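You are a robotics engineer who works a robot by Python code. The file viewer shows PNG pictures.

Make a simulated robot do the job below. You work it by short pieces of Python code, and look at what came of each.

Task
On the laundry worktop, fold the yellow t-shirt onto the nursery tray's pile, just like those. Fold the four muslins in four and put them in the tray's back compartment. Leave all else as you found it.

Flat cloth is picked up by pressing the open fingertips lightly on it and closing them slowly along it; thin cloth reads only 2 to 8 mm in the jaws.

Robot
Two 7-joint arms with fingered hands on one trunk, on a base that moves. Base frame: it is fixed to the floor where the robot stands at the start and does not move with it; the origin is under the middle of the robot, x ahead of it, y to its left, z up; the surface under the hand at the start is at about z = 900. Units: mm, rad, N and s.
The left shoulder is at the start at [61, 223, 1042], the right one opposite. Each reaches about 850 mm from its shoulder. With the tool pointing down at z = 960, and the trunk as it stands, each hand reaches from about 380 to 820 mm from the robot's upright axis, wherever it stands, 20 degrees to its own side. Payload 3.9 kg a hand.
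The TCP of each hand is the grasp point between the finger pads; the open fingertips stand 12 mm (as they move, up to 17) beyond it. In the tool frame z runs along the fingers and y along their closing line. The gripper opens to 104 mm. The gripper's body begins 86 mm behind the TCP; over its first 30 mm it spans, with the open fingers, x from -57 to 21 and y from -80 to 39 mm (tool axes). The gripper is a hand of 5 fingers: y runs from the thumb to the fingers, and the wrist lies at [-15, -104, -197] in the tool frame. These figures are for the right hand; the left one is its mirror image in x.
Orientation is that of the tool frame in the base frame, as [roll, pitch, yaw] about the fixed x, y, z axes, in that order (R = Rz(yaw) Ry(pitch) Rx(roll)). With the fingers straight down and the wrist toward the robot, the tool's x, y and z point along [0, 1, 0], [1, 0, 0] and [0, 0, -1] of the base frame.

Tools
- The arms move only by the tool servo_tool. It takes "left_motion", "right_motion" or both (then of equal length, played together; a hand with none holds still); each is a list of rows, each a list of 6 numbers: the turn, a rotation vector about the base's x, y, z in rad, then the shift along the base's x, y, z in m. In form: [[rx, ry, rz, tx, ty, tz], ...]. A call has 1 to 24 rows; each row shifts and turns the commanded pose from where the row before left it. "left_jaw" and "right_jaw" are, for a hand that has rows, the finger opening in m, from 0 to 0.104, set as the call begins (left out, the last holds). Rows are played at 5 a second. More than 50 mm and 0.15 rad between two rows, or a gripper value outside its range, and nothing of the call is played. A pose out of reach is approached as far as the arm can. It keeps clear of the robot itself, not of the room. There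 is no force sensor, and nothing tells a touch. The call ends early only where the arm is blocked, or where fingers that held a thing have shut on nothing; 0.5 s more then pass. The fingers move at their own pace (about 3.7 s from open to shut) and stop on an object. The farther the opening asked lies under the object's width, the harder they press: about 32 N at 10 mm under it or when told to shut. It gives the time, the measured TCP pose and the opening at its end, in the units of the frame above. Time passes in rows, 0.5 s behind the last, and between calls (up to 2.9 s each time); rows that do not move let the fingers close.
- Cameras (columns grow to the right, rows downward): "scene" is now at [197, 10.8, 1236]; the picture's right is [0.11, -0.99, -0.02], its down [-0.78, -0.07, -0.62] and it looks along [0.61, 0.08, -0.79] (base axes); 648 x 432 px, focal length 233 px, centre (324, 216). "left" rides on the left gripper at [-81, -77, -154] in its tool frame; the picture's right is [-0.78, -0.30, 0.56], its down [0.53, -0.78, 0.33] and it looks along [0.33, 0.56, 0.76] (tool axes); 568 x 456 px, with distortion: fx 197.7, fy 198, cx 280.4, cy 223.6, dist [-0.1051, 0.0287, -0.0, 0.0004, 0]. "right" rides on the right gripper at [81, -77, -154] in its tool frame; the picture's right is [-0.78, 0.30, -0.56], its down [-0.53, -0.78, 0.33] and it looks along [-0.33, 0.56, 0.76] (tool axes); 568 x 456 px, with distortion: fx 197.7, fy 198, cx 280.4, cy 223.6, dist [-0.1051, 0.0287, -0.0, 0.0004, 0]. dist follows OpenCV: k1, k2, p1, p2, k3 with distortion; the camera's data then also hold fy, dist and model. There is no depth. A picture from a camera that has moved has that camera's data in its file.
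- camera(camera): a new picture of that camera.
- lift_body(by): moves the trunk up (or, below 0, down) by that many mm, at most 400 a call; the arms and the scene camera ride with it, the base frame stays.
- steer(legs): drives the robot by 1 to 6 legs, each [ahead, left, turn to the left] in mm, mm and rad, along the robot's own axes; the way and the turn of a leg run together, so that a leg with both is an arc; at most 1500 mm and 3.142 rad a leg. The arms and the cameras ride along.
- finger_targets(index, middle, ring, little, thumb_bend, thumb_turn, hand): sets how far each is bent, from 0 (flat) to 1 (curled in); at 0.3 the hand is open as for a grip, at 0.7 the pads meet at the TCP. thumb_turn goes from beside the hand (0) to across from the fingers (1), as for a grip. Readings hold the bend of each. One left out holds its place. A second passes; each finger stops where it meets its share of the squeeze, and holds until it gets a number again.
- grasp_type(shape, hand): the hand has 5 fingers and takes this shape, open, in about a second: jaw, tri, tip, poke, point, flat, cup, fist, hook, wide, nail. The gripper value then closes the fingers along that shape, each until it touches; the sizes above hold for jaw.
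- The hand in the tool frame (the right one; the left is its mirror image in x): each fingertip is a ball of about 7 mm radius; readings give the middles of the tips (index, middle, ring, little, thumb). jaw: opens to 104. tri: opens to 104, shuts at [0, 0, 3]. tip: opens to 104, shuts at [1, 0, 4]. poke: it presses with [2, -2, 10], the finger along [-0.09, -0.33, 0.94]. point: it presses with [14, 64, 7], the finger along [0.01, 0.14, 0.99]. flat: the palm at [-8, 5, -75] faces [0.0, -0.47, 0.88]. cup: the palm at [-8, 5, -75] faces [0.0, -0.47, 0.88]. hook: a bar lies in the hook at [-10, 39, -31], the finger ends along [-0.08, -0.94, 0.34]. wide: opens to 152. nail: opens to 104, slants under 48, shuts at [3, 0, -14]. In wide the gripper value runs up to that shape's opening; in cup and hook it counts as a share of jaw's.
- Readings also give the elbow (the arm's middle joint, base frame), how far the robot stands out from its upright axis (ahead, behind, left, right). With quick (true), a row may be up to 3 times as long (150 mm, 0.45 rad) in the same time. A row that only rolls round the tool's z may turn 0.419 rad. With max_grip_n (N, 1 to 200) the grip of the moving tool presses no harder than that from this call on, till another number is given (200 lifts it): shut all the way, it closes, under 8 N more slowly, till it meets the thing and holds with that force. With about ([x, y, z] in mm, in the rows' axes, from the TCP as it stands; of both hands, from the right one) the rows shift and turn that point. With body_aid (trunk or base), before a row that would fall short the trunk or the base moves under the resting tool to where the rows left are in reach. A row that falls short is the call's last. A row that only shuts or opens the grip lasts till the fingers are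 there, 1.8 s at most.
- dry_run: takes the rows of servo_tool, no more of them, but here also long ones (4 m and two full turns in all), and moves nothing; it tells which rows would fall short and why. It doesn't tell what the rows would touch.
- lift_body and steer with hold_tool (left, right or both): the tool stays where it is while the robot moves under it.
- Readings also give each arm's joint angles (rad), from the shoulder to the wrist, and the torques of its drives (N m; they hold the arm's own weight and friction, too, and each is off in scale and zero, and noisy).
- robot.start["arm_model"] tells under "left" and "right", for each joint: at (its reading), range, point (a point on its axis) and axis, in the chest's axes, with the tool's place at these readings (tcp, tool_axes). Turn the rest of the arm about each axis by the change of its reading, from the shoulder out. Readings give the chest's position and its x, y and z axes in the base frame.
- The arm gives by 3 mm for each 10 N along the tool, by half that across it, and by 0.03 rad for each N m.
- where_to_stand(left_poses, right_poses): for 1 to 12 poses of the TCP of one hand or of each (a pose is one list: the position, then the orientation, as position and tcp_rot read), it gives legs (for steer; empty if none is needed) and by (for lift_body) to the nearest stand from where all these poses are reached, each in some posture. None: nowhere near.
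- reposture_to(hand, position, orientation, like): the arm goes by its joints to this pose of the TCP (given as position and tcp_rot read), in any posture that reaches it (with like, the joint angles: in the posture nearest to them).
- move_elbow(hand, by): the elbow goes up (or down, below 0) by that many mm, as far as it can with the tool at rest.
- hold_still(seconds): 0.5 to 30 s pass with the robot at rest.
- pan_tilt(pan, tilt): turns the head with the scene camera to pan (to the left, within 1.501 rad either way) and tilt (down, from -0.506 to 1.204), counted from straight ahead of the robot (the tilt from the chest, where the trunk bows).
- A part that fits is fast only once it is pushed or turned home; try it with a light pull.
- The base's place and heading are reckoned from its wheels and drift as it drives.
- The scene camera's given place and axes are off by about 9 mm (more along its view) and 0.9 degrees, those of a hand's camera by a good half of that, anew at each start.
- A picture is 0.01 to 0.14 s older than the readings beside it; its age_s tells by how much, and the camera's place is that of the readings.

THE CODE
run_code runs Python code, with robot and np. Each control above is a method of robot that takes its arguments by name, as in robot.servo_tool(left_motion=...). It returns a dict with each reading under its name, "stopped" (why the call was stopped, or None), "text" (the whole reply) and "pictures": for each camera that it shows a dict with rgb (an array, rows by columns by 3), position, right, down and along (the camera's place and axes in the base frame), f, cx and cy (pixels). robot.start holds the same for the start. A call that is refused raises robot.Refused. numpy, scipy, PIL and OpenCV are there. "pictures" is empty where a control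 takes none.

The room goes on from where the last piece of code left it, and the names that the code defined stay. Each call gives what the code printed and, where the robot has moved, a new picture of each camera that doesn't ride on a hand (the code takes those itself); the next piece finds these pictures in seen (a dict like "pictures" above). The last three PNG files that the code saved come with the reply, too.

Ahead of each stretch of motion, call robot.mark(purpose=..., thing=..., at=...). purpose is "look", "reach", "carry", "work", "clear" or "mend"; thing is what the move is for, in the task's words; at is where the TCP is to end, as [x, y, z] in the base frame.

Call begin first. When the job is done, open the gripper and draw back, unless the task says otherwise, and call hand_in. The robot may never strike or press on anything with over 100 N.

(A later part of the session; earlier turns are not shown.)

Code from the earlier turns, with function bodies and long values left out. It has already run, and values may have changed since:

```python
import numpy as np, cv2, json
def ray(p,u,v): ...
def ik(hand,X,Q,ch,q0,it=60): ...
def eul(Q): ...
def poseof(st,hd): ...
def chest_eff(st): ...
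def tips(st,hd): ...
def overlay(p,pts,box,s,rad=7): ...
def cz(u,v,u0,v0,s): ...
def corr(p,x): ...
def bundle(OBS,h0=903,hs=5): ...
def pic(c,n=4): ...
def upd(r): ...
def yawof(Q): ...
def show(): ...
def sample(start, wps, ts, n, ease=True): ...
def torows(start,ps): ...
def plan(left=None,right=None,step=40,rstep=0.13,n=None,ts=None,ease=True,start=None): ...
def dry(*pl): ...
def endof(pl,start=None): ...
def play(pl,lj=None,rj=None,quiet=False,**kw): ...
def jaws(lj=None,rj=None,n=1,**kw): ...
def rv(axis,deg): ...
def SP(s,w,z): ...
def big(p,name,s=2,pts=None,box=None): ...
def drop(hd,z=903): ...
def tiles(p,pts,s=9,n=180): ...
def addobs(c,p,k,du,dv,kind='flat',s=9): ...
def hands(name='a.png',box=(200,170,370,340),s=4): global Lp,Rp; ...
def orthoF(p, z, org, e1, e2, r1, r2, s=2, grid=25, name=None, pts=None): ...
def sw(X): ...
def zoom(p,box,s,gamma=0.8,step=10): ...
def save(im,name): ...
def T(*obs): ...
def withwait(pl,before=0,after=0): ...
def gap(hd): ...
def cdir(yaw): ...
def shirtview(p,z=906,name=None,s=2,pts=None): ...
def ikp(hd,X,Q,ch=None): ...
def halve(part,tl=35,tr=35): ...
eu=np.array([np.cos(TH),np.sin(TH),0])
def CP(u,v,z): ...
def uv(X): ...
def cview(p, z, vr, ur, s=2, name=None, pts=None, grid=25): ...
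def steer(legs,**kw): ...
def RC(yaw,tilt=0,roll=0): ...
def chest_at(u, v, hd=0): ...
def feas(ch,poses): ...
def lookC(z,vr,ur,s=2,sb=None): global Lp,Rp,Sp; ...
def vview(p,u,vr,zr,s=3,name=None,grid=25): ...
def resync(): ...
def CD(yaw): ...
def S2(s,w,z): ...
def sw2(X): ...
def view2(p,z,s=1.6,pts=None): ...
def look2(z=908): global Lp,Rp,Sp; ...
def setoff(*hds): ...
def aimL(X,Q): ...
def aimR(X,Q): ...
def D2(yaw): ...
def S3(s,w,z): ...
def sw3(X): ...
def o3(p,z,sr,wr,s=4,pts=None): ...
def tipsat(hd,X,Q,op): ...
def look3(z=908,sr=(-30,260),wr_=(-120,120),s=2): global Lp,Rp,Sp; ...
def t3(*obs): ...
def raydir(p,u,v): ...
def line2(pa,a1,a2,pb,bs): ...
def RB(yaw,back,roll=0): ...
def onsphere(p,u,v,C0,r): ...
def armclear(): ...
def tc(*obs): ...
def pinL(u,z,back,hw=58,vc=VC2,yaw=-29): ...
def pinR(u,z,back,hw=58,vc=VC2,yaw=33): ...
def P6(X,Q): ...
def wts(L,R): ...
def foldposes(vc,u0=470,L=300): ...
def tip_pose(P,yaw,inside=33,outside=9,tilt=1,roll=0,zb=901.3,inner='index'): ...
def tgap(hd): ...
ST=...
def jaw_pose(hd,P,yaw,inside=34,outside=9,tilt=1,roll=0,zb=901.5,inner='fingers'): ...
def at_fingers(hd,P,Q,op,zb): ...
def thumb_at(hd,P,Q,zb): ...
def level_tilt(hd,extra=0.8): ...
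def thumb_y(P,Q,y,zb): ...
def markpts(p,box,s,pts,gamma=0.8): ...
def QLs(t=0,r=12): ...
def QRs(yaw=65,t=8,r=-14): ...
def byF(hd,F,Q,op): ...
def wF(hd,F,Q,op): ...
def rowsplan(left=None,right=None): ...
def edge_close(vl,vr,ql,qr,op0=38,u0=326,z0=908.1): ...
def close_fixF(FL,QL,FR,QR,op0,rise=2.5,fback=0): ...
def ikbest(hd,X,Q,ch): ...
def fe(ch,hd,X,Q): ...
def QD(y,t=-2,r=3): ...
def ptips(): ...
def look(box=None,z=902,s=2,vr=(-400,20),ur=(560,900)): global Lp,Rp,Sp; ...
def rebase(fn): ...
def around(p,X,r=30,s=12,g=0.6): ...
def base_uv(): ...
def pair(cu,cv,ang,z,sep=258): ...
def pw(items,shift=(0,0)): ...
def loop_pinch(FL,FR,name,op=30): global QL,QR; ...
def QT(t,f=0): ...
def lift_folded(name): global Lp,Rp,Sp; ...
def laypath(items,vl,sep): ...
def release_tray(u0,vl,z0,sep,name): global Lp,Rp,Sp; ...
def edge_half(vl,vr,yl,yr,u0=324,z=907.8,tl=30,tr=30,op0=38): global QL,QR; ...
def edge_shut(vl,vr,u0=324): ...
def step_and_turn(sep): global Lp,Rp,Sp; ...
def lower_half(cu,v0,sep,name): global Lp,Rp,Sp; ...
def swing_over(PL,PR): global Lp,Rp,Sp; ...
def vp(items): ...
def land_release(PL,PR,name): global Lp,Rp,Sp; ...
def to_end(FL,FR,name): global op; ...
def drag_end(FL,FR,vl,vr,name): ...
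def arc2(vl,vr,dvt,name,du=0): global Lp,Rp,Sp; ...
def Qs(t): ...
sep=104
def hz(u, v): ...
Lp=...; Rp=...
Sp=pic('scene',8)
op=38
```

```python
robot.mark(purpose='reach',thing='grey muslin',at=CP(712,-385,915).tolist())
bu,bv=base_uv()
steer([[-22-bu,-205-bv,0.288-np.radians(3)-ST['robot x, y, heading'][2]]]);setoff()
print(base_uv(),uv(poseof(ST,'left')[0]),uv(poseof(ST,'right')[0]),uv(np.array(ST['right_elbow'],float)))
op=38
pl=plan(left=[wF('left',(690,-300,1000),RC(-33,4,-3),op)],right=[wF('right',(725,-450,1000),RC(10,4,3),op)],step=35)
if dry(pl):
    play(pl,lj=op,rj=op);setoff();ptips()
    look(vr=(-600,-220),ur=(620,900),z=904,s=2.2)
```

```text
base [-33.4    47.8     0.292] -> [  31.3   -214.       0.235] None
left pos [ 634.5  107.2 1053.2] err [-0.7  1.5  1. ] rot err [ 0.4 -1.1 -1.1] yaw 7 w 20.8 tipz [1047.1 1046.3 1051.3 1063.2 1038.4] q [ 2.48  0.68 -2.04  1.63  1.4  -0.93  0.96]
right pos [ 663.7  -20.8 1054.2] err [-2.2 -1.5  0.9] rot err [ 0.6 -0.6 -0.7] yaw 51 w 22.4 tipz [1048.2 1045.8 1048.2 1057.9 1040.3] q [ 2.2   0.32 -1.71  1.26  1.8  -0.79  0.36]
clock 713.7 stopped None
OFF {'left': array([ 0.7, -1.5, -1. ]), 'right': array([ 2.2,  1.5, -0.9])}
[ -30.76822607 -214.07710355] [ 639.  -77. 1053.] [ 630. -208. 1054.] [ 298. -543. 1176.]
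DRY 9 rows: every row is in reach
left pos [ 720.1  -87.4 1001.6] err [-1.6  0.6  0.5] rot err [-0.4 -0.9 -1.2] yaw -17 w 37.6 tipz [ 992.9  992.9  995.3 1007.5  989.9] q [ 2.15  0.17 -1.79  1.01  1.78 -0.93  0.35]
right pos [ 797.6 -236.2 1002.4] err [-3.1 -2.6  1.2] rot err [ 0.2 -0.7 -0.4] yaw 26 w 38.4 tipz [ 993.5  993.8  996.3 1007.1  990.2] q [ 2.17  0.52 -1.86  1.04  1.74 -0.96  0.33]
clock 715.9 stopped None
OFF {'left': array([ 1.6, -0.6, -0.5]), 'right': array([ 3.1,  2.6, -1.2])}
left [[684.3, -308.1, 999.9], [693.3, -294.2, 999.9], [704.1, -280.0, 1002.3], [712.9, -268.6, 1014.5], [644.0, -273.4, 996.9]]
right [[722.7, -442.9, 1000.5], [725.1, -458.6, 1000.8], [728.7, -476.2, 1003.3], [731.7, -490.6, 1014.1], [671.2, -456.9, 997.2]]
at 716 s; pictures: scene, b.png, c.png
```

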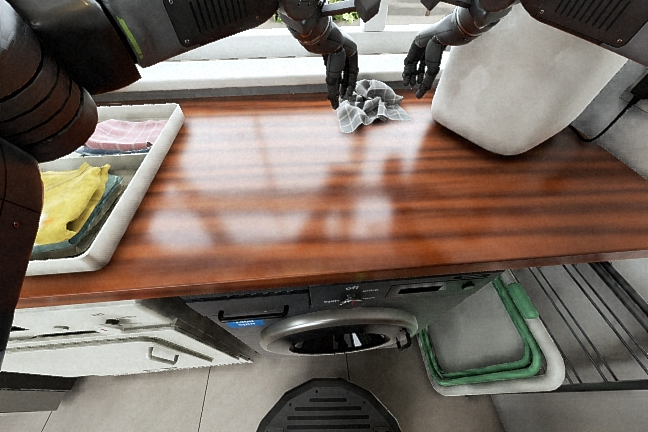

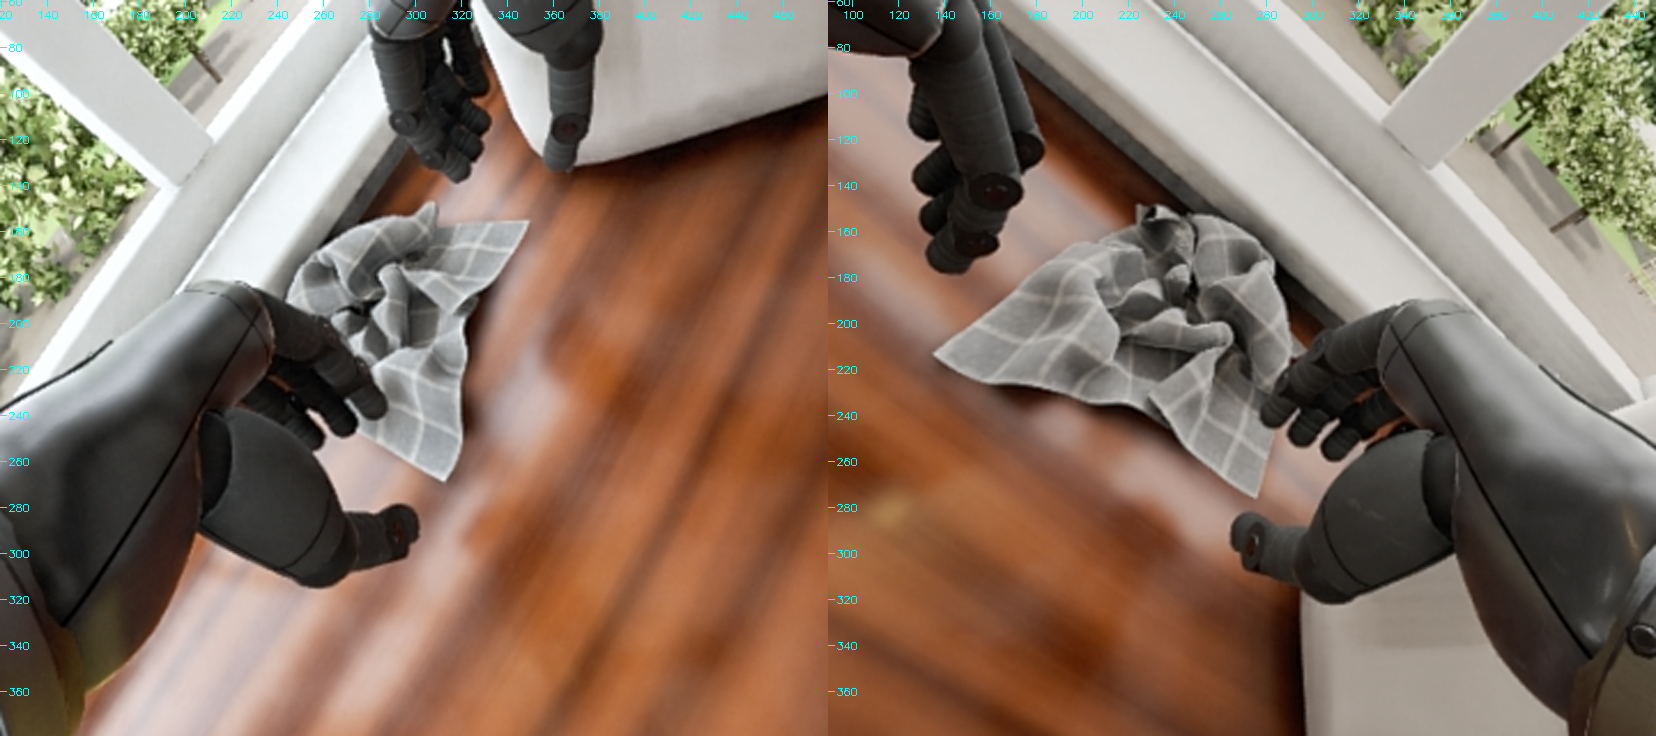

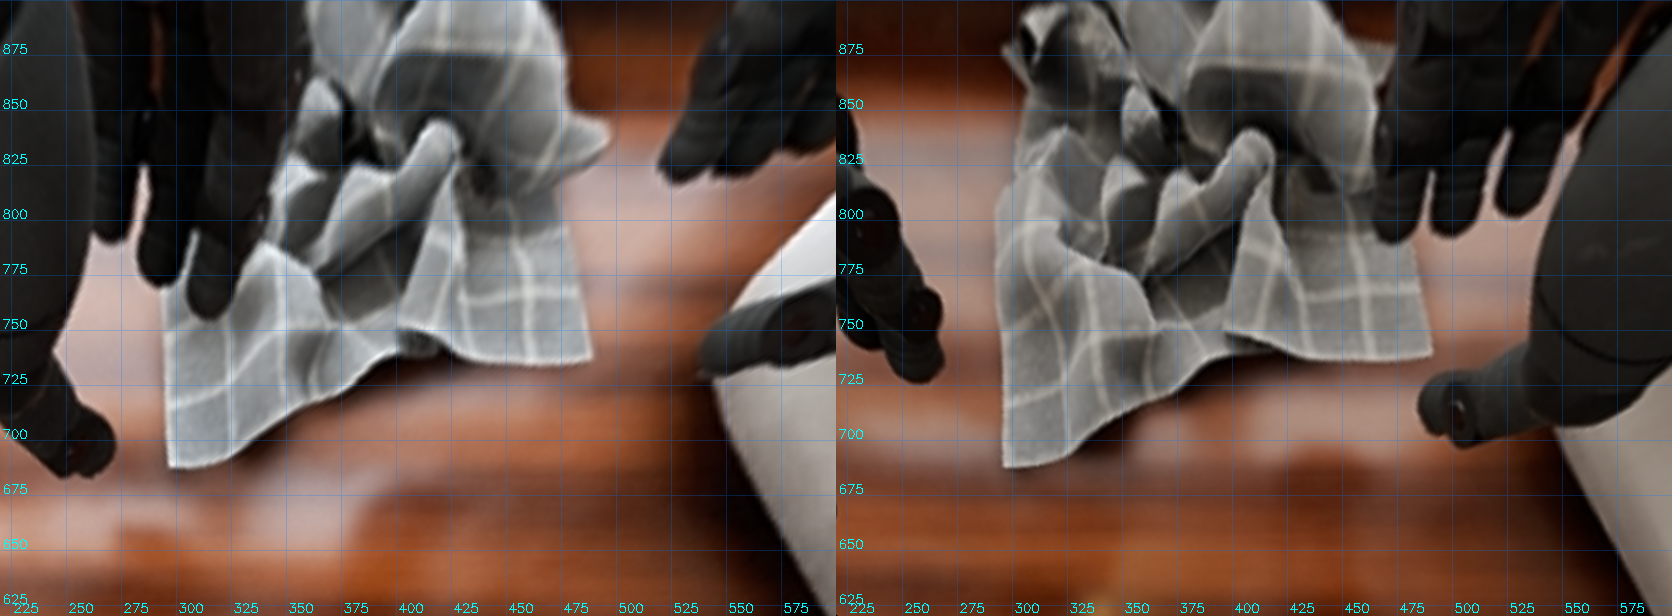

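```python
print('cornerL',tc((Lp,313,268),(Rp,135.5,213.5)),'cornerR',tc((Lp,349.5,155.5),(Rp,275.5,275.5)))
save(np.hstack([zoom(Sp,(390,0,560,170),4,step=10),zoom(Lp,(290,0,460,170),4,step=10)]),'a.png')
save(zoom(Rp,(0,0,568,456),2,step=50),'b.png')
```

```text
cornerL ([686.0, -298.0, 908.0], array([0.2, 0.2])) cornerR ([741.0, -492.0, 900.0], array([0.8, 0.8]))
at 716 s; pictures: a.png, b.png
```

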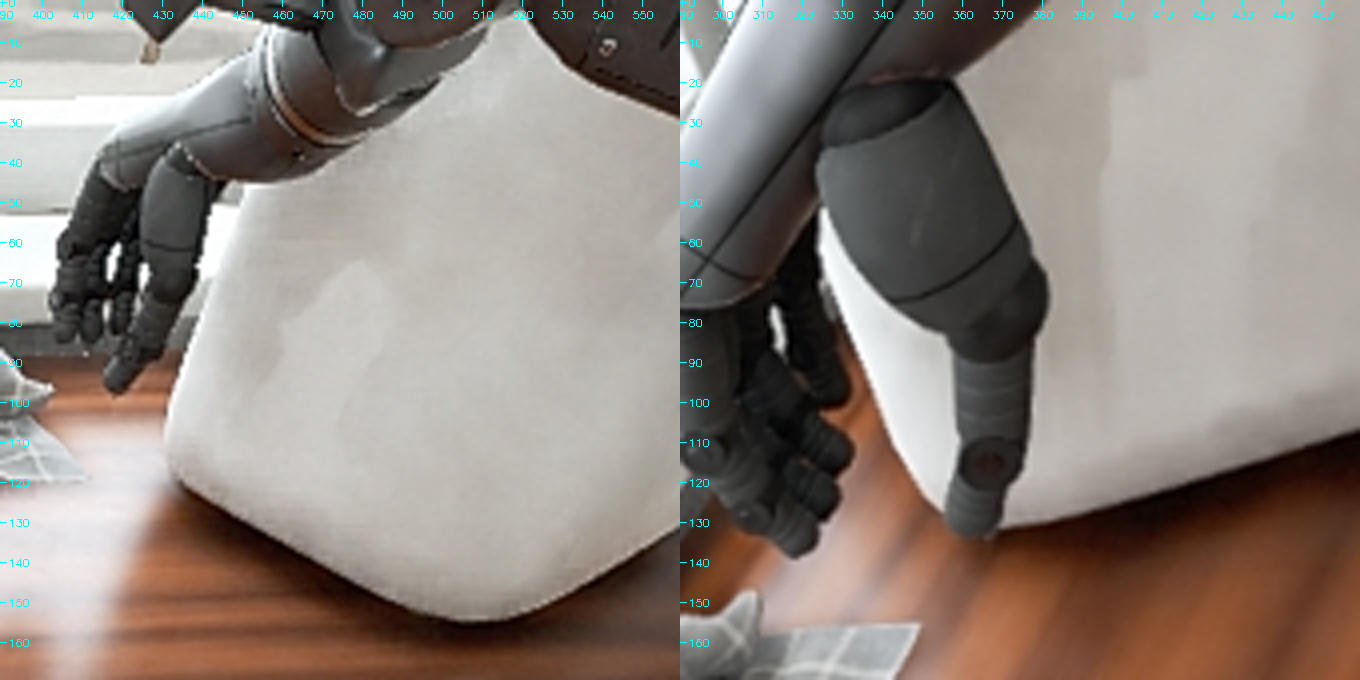

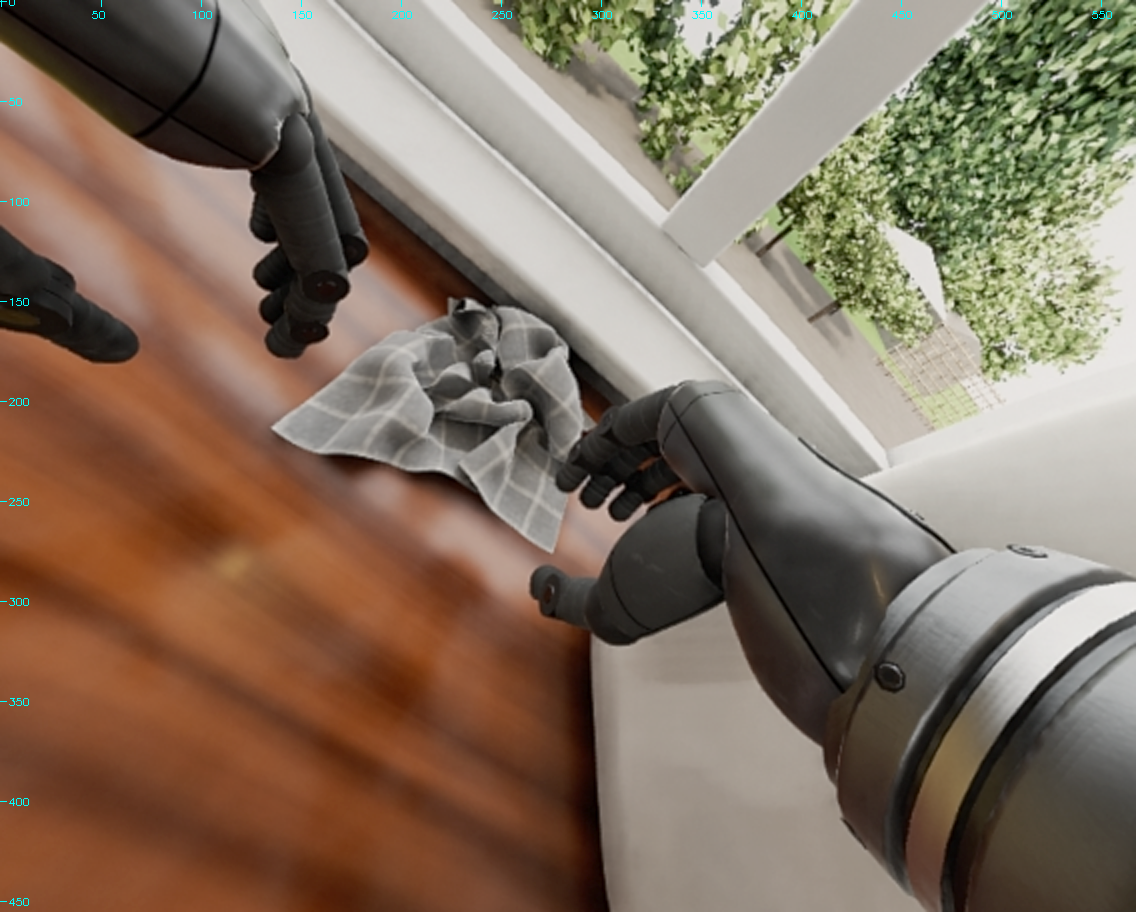

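```python
def onu(p,x,y,u):
    o,d=ray(p,x,y);t=(u-o@eu)/(d@eu);return uv(o+d*t)
for p,pts in ((Sp,[(430.5,108),(436,85),(443,63),(449.5,46)]),(Lp,[(347,115),(338,97),(329,75),(324,55)])):
    for x,y in pts: print([onu(p,x,y,u).tolist() for u in (720,745,770)])
    print()
for x,y in [(445,238),(500,215),(560,190)]: print([onu(Rp,x,y,u).tolist() for u in (720,745,770)])
print(uv(np.array(ST['right_elbow'],float)))
for y in (10,0,-8):
    Q=RC(y,-2,2);X=byF('right',(760,-467,907.5),Q,38)
    print(y,fe(chest_eff(ST),'right',X,Q),'TCP',uv(X),'wrist',uv(X+Q@[-15,-104,-197]),[uv(X+Q@np.array(c)).tolist() for c in ([-57,39,-90],[-57,-80,-100],[-58,45,-40])])
for y in (-33,-40):
    Q=RC(y,-2,-3);X=byF('left',(710,-319,907.5),Q,38);print(y,fe(chest_eff(ST),'left',X,Q))
```

```text
[[720.0, -519.0, 939.0], [745.0, -533.0, 926.0], [770.0, -546.0, 913.0]]
[[720.0, -512.0, 993.0], [745.0, -526.0, 982.0], [770.0, -539.0, 972.0]]
[[720.0, -511.0, 1038.0], [745.0, -524.0, 1029.0], [770.0, -537.0, 1020.0]]
[[720.0, -512.0, 1069.0], [745.0, -525.0, 1061.0], [770.0, -539.0, 1054.0]]

[[720.0, -497.0, 980.0], [745.0, -527.0, 954.0], [770.0, -556.0, 929.0]]
[[720.0, -493.0, 1011.0], [745.0, -522.0, 990.0], [770.0, -551.0, 969.0]]
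[[720.0, -493.0, 1041.0], [745.0, -522.0, 1024.0], [770.0, -551.0, 1008.0]]
[[720.0, -497.0, 1061.0], [745.0, -527.0, 1048.0], [770.0, -557.0, 1034.0]]

[[720.0, -507.0, 1118.0], [745.0, -531.0, 1111.0], [770.0, -555.0, 1103.0]]
[[720.0, -504.0, 1149.0], [745.0, -527.0, 1148.0], [770.0, -551.0, 1147.0]]
[[720.0, -501.0, 1170.0], [745.0, -523.0, 1174.0], [770.0, -545.0, 1177.0]]
[ 277. -603. 1157.]
10 0.7 TCP [ 734. -469.  912.] wrist [ 642. -508. 1112.] [[786.0, -521.0, 999.0], [669.0, -542.0, 1013.0], [790.0, -520.0, 949.0]]
0 0.7 TCP [ 734. -465.  912.] wrist [ 637. -487. 1112.] [[776.0, -525.0, 999.0], [658.0, -525.0, 1013.0], [781.0, -524.0, 949.0]]
-8 0.8 TCP [ 735. -461.  912.] wrist [ 636. -469. 1112.] [[768.0, -526.0, 999.0], [651.0, -510.0, 1013.0], [772.0, -526.0, 949.0]]
-33 0.7
-40 0.6
at 716 s; pictures: none, as the robot has not moved
```

```python
op=38
qL=RC(-38,-2,-3);qR=RC(2,-2,2)
FL=(709,-320);FR=(761,-447)
p1=plan(left=[wF('left',(FL[0]-2,FL[1]+2,945),qL,op),wF('left',(*FL,922),qL,op)],right=[wF('right',(FR[0]-3,FR[1],945),qR,op),wF('right',(*FR,922),qR,op)],step=22)
p2=plan(left=[wF('left',(*FL,907.3),qL,op)],right=[wF('right',(*FR,907.3),qR,op)],n=3,start=endof(p1))
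p3=plan(left=[wF('left',(640,-222,907.3),qL,op),wF('left',(480,-35,907.3),qL,op)],right=[wF('right',(665,-390,907.3),qR,op),wF('right',(480,-257,907.3),RC(10,-2,2),op)],step=14,start=endof(p2))
if dry(p1,p2,p3):
    play(p1,quiet=True);setoff()
    play(withwait(plan(left=[wF('left',(*FL,907.3),qL,op)],right=[wF('right',(*FR,907.3),qR,op)],n=3),after=1));ptips()
    look(vr=(-600,-220),ur=(620,900),z=904,s=2.2)
```

```text
DRY 24 rows: every row is in reach
OFF {'left': array([ 1.2, -1.9, -0. ]), 'right': array([ 3.6,  0.6, -0.6])}
left pos [745.4 -98.4 913.1] err [-1.6  1.6  1. ] rot err [-0.7 -0.7 -1.2] yaw -23 w 38.0 tipz [901.6 901.6 903.8 915.7 904.2] q [ 1.94  0.   -1.71  0.68  1.81 -0.98  0.06]
right pos [ 831.8 -218.4  912.7] err [-3.2 -0.6  1.2] rot err [-0.  -0.8 -0.7] yaw 18 w 38.4 tipz [901.  901.1 904.4 915.3 903.3] q [ 1.99  0.33 -1.87  0.75  1.69 -0.97  0.37]
clock 720.1 stopped None
left [[703.3, -327.3, 908.6], [713.5, -314.3, 908.6], [725.7, -301.3, 910.8], [736.7, -291.5, 922.7], [666.3, -289.0, 911.2]]
right [[761.4, -439.2, 908.0], [760.8, -455.9, 908.1], [763.0, -473.0, 911.4], [765.0, -487.4, 922.3], [708.4, -445.9, 910.3]]
at 720 s; pictures: scene, b.png, c.png
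```

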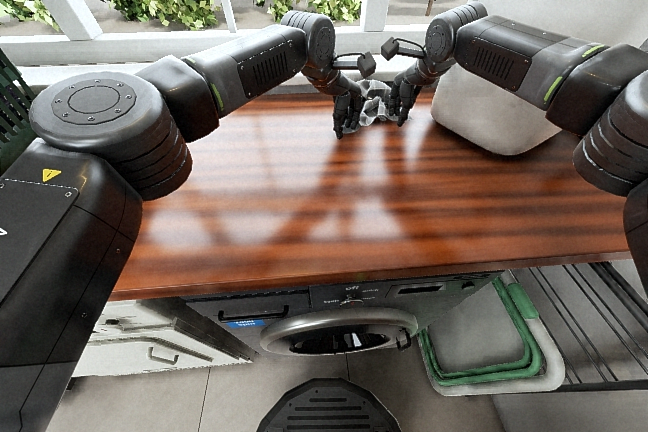

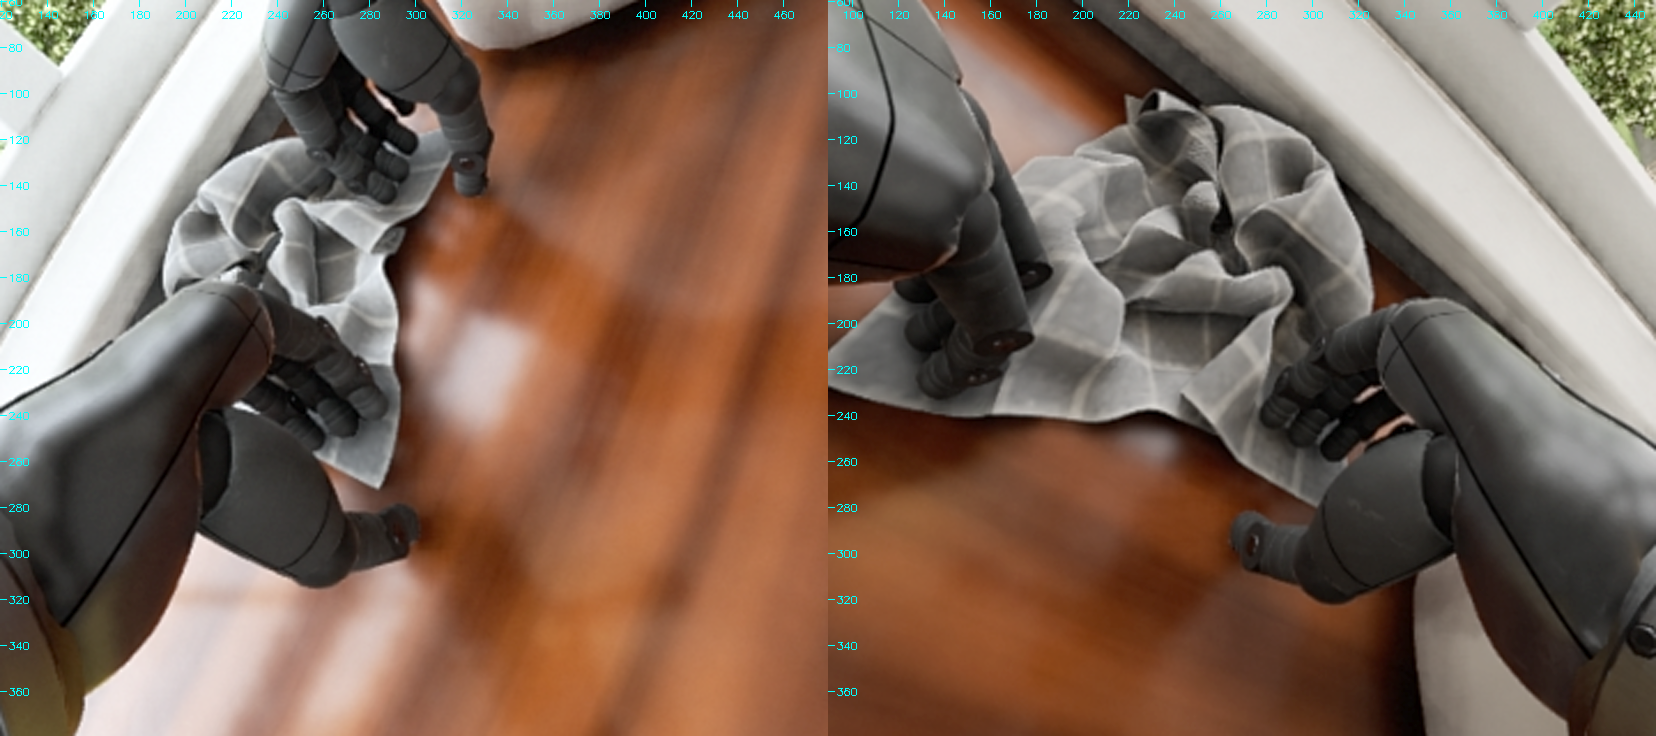

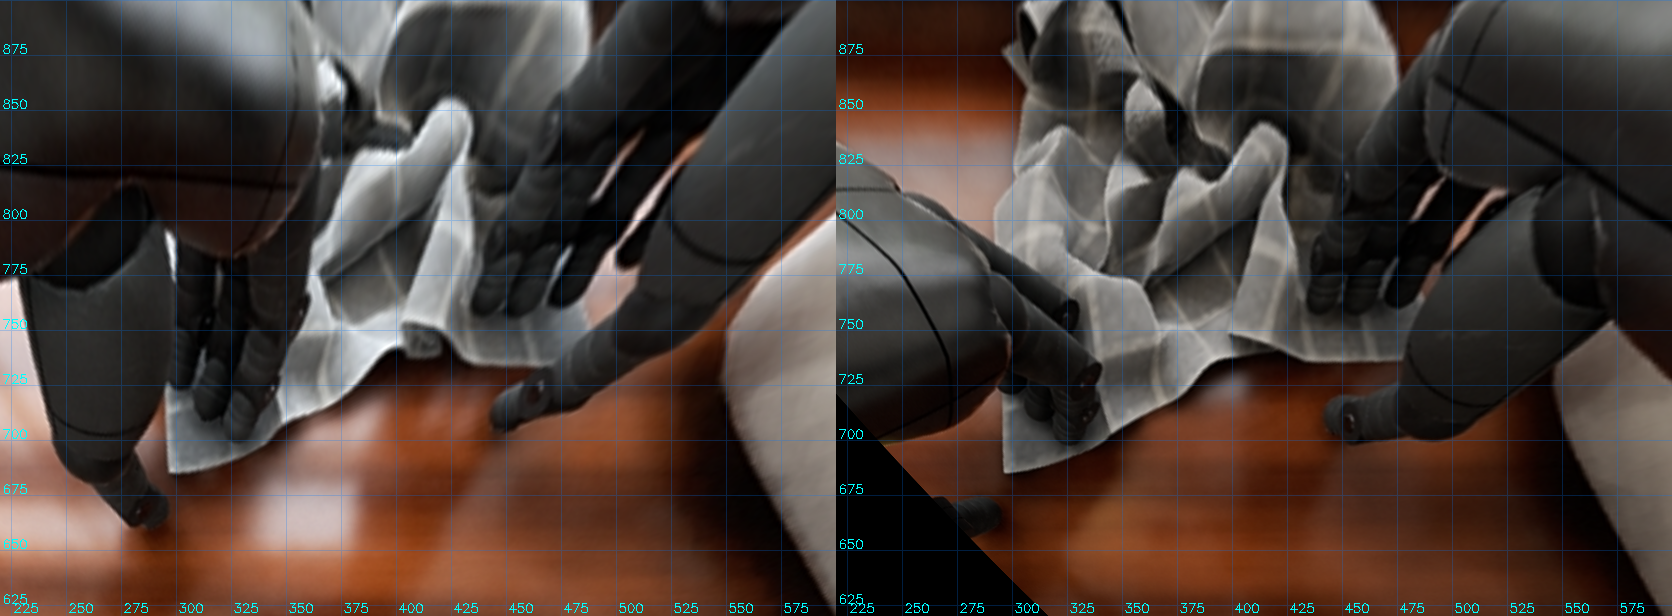

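```python
robot.mark(purpose='work',thing='grey muslin',at=CP(456,-146,912).tolist())
p3=plan(left=[wF('left',(620,-200,907.3),qL,op)],right=[wF('right',(640,-372,907.3),qR,op)],step=13)
if dry(p3):
    play(p3);ptips()
    look(vr=(-520,-120),ur=(560,900),z=904,s=2)
```

```text
DRY 14 rows: every row is in reach
left pos [624.4  -8.9 913.2] err [-3.2  1.3  1.1] rot err [-0.8 -1.  -0.9] yaw -22 w 38.4 tipz [901.9 901.8 904.1 916.  904.1] q [ 2.07  0.55 -1.79  1.52  1.65 -0.91  0.4 ]
right pos [ 693.  -178.7  913.3] err [-4.7  1.6  1.8] rot err [-0.1 -1.3 -0.5] yaw 18 w 38.4 tipz [901.8 901.5 905.3 916.3 903.7] q [ 2.24  0.5  -2.05  1.53  1.47 -0.95  1.03]
clock 723.2 stopped None
left [[612.8, -207.0, 908.9], [623.0, -194.0, 908.8], [635.1, -180.9, 911.1], [645.9, -171.0, 923.0], [575.6, -168.9, 911.1]]
right [[639.6, -361.6, 908.8], [639.8, -378.2, 908.5], [641.3, -395.4, 912.3], [643.3, -409.7, 923.3], [586.6, -368.5, 910.7]]
at 723 s; pictures: scene, b.png, c.png
```

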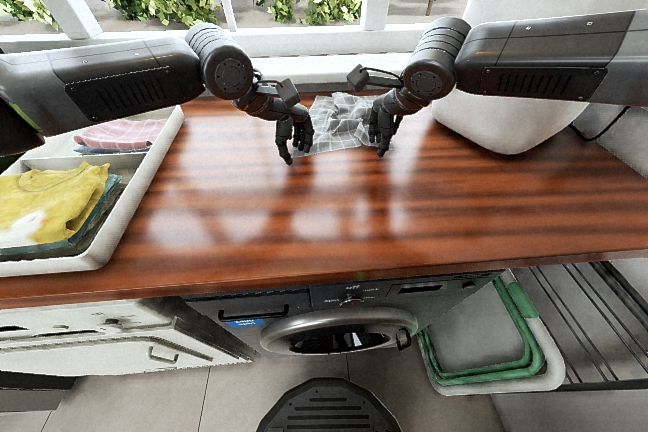

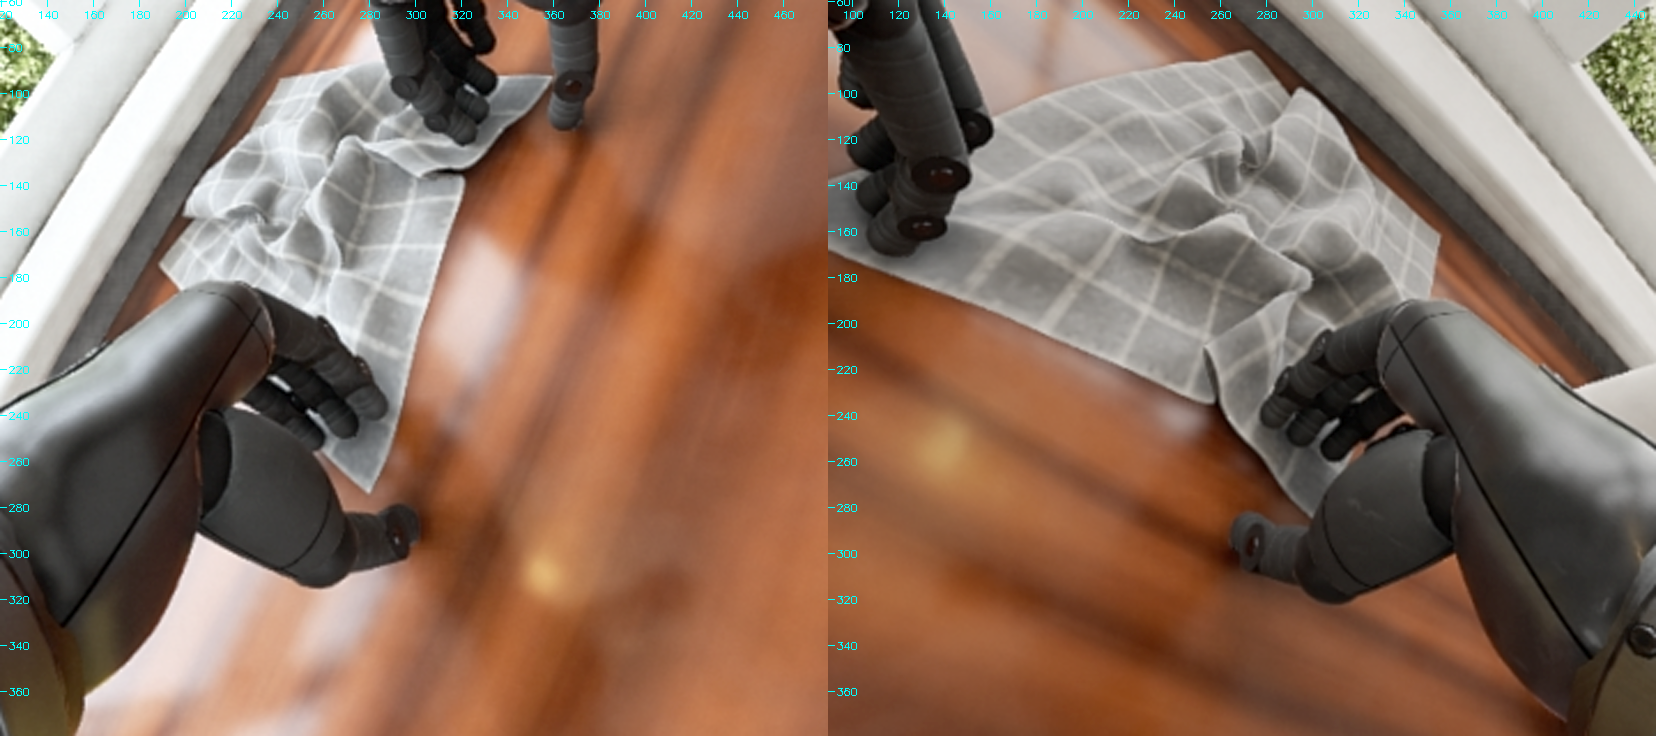

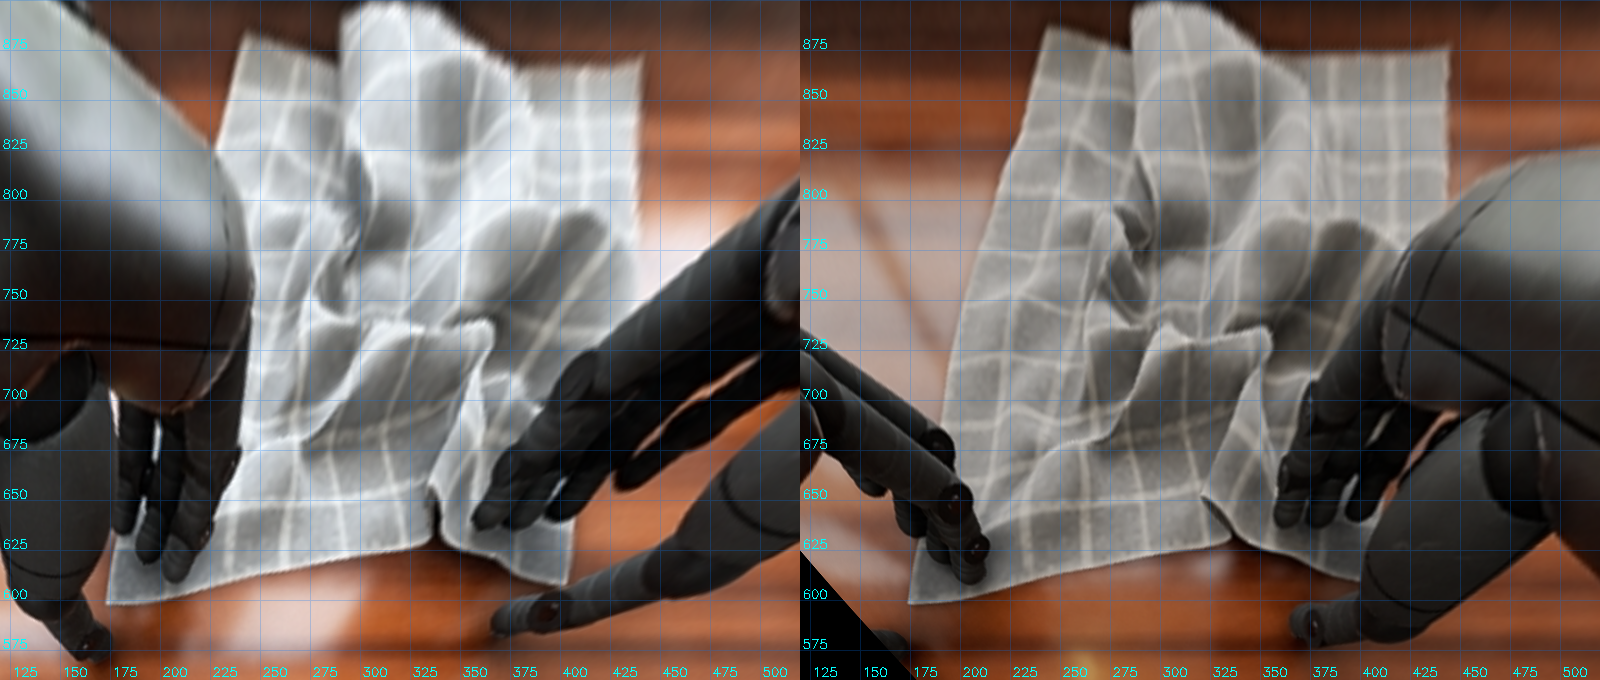

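```python
p3=plan(left=[wF('left',(560,-122,907.2),qL,op),wF('left',(480,-38,907.2),qL,op)],right=[wF('right',(565,-338,907),qR,op),wF('right',(480,-270,907),RC(8,-2,2),op)],step=13)
if dry(p3):
    play(p3);ptips()
    look(vr=(-420,40),ur=(420,850),z=904,s=1.7)
```

```text
DRY 20 rows: every row is in reach
left pos [444.5 107.4 913.1] err [-2.9  2.   1.1] rot err [-0.8 -1.3 -0.9] yaw -22 w 38.4 tipz [901.9 901.9 904.2 916.2 903.9] q [ 2.2   1.22 -1.82  2.13  1.63 -1.    0.34]
right pos [ 511.2 -128.4  912.8] err [-4.9  2.1  1.6] rot err [-0.1 -1.4 -0.6] yaw 24 w 39.2 tipz [901.3 901.  904.9 915.9 903.2] q [ 2.39  0.44 -2.    2.08  1.33 -1.07  1.55]
clock 727.8 stopped None
left [[473.4, -44.4, 908.9], [483.5, -31.4, 908.9], [495.7, -18.3, 911.2], [506.4, -8.4, 923.2], [436.2, -6.3, 910.9]]
right [[478.7, -259.2, 908.3], [480.7, -275.6, 908.0], [483.9, -292.6, 911.9], [487.4, -306.6, 922.9], [426.7, -271.5, 910.2]]
at 728 s; pictures: scene, b.png, c.png
```

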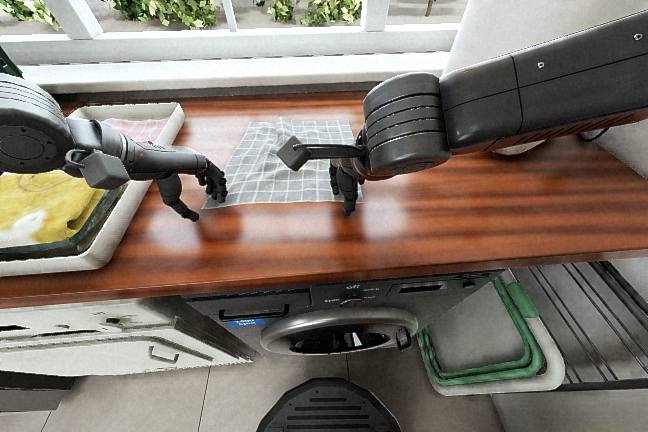

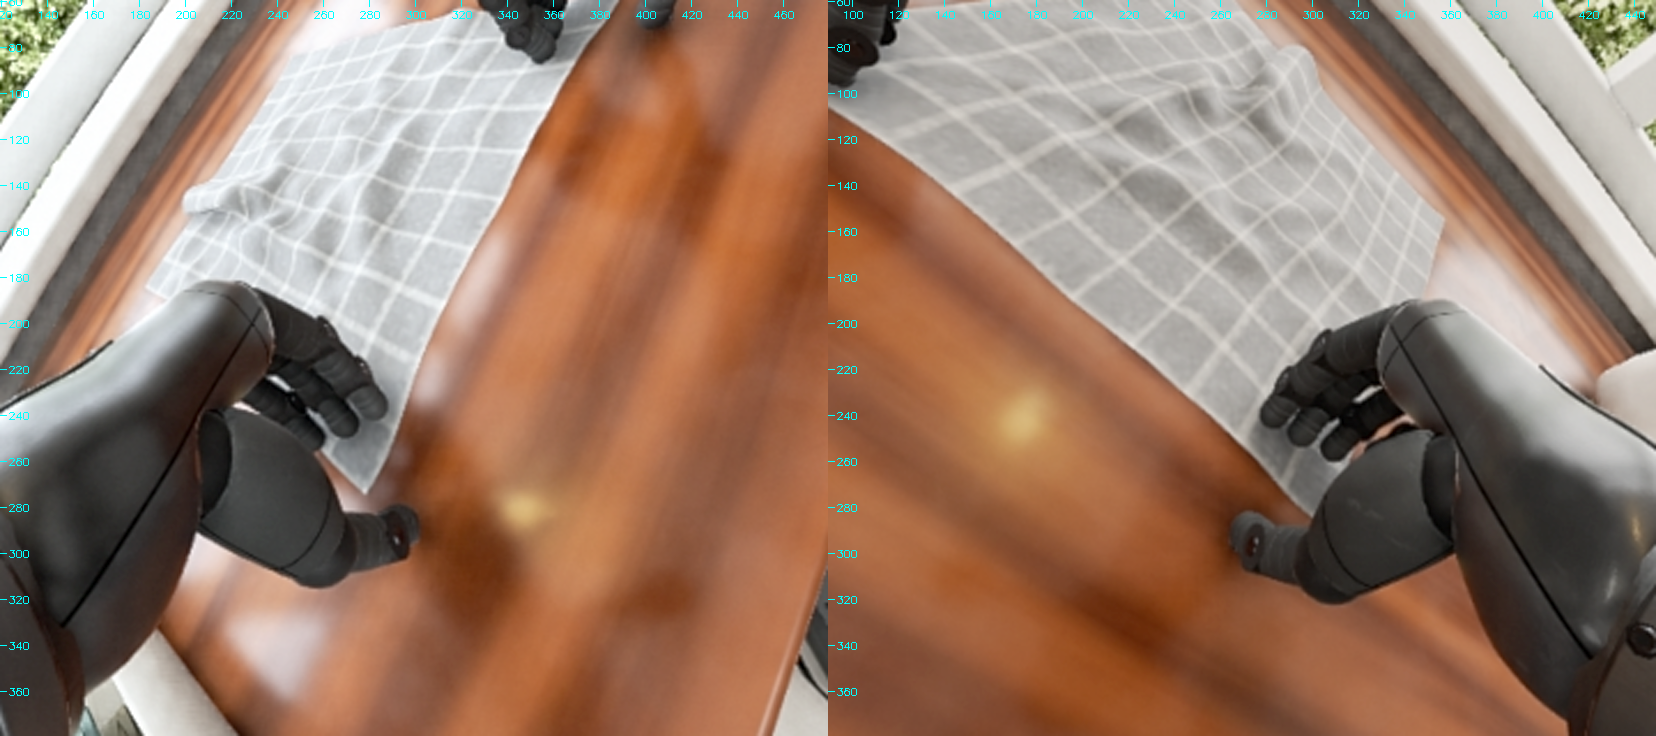

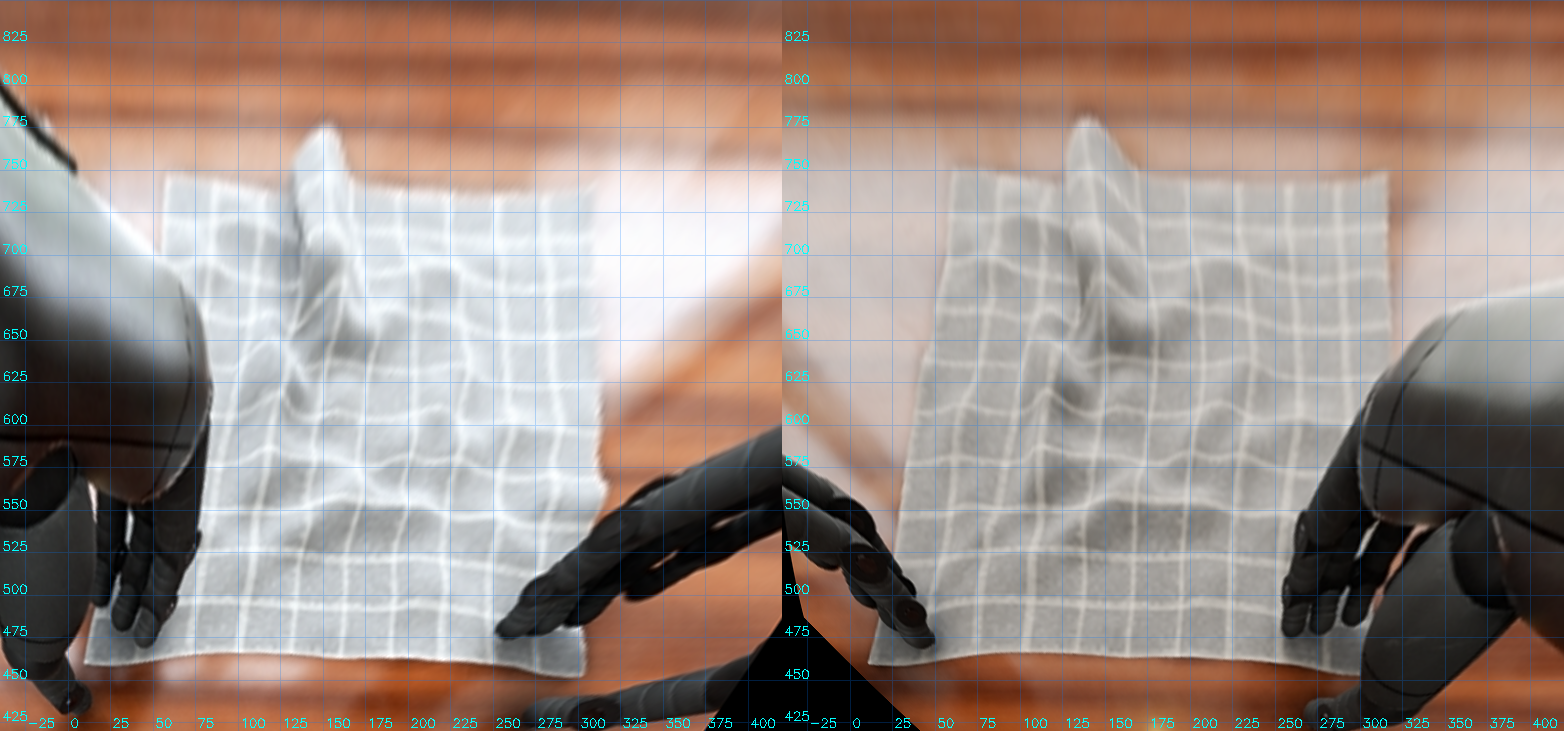

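```python
c,d=QD(40,-2,1)
ch=chest_at(-155,-157,0)
for y in (30,36,43):
    print(y,[fe(ch,hd,byF(hd,F,RC(s*y,30),17),RC(s*y,30)) for hd,F,s in (('left',(324,-34,908),-1),('right',(324,-280,908),1))])
FL=(481,-35);FR=(476,-279)
pl=plan(left=[wF('left',(480,-38,920),qL,op),wF('left',(*FL,936),c,op)],right=[wF('right',(480,-270,920),RC(10,-2,2),op),wF('right',(*FR,936),RC(30,-2,1),op)],step=20)
if dry(pl):
    robot.mark(purpose='reach',thing='grey muslin',at=CP(460,-157,912).tolist())
    play(pl,quiet=True)
    bu,bv=base_uv();h=ST['robot x, y, heading'][2];dh=h-np.radians(16.5)
    du,dv=-155-bu,-157-bv
    steer([[du*np.cos(dh)+dv*np.sin(dh),-du*np.sin(dh)+dv*np.cos(dh),0.288-h]],hold_tool='both');setoff();print(base_uv());ptips()
    look(vr=(-380,60),ur=(280,680),z=902,s=1.8)
```

```text
30 [' x ', ' x ']
36 [' x ', '2.5']
43 ['2.4', '2.4']
DRY 5 rows: every row is in reach
base [  31.3   -214.       0.235] -> [-108.    -198.7      0.292] None
left pos [443.8 113.5 941.8] err [-3.9  4.2  1.1] rot err [-0.7 -0.9 -0.9] yaw -24 w 38.4 tipz [930.2 930.7 933.6 946.1 932.8] q [ 2.05  0.69 -1.74  1.46  1.79 -0.99  0.05]
right pos [ 513.3 -143.4  941.4] err [-6.4  5.4  1.2] rot err [ 0.4 -1.  -0. ] yaw 46 w 39.2 tipz [929.7 929.6 933.7 945.  931.9] q [ 2.2   0.63 -1.94  1.56  1.7  -0.9   0.41]
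clock 733.4 stopped None
OFF {'left': array([ 3.9, -4.2, -1.1]), 'right': array([ 6.4, -5.4, -1.2])}
[-159.98638036 -159.84382409]
left [[473.8, -38.8, 937.2], [484.4, -26.1, 937.7], [496.9, -13.6, 940.6], [507.8, -4.4, 953.1], [437.9, 0.5, 939.8]]
right [[471.1, -265.3, 936.7], [479.2, -279.8, 936.6], [488.6, -294.1, 940.7], [497.2, -305.6, 952.0], [427.8, -296.6, 938.9]]
at 733 s; pictures: scene, b.png, c.png
```

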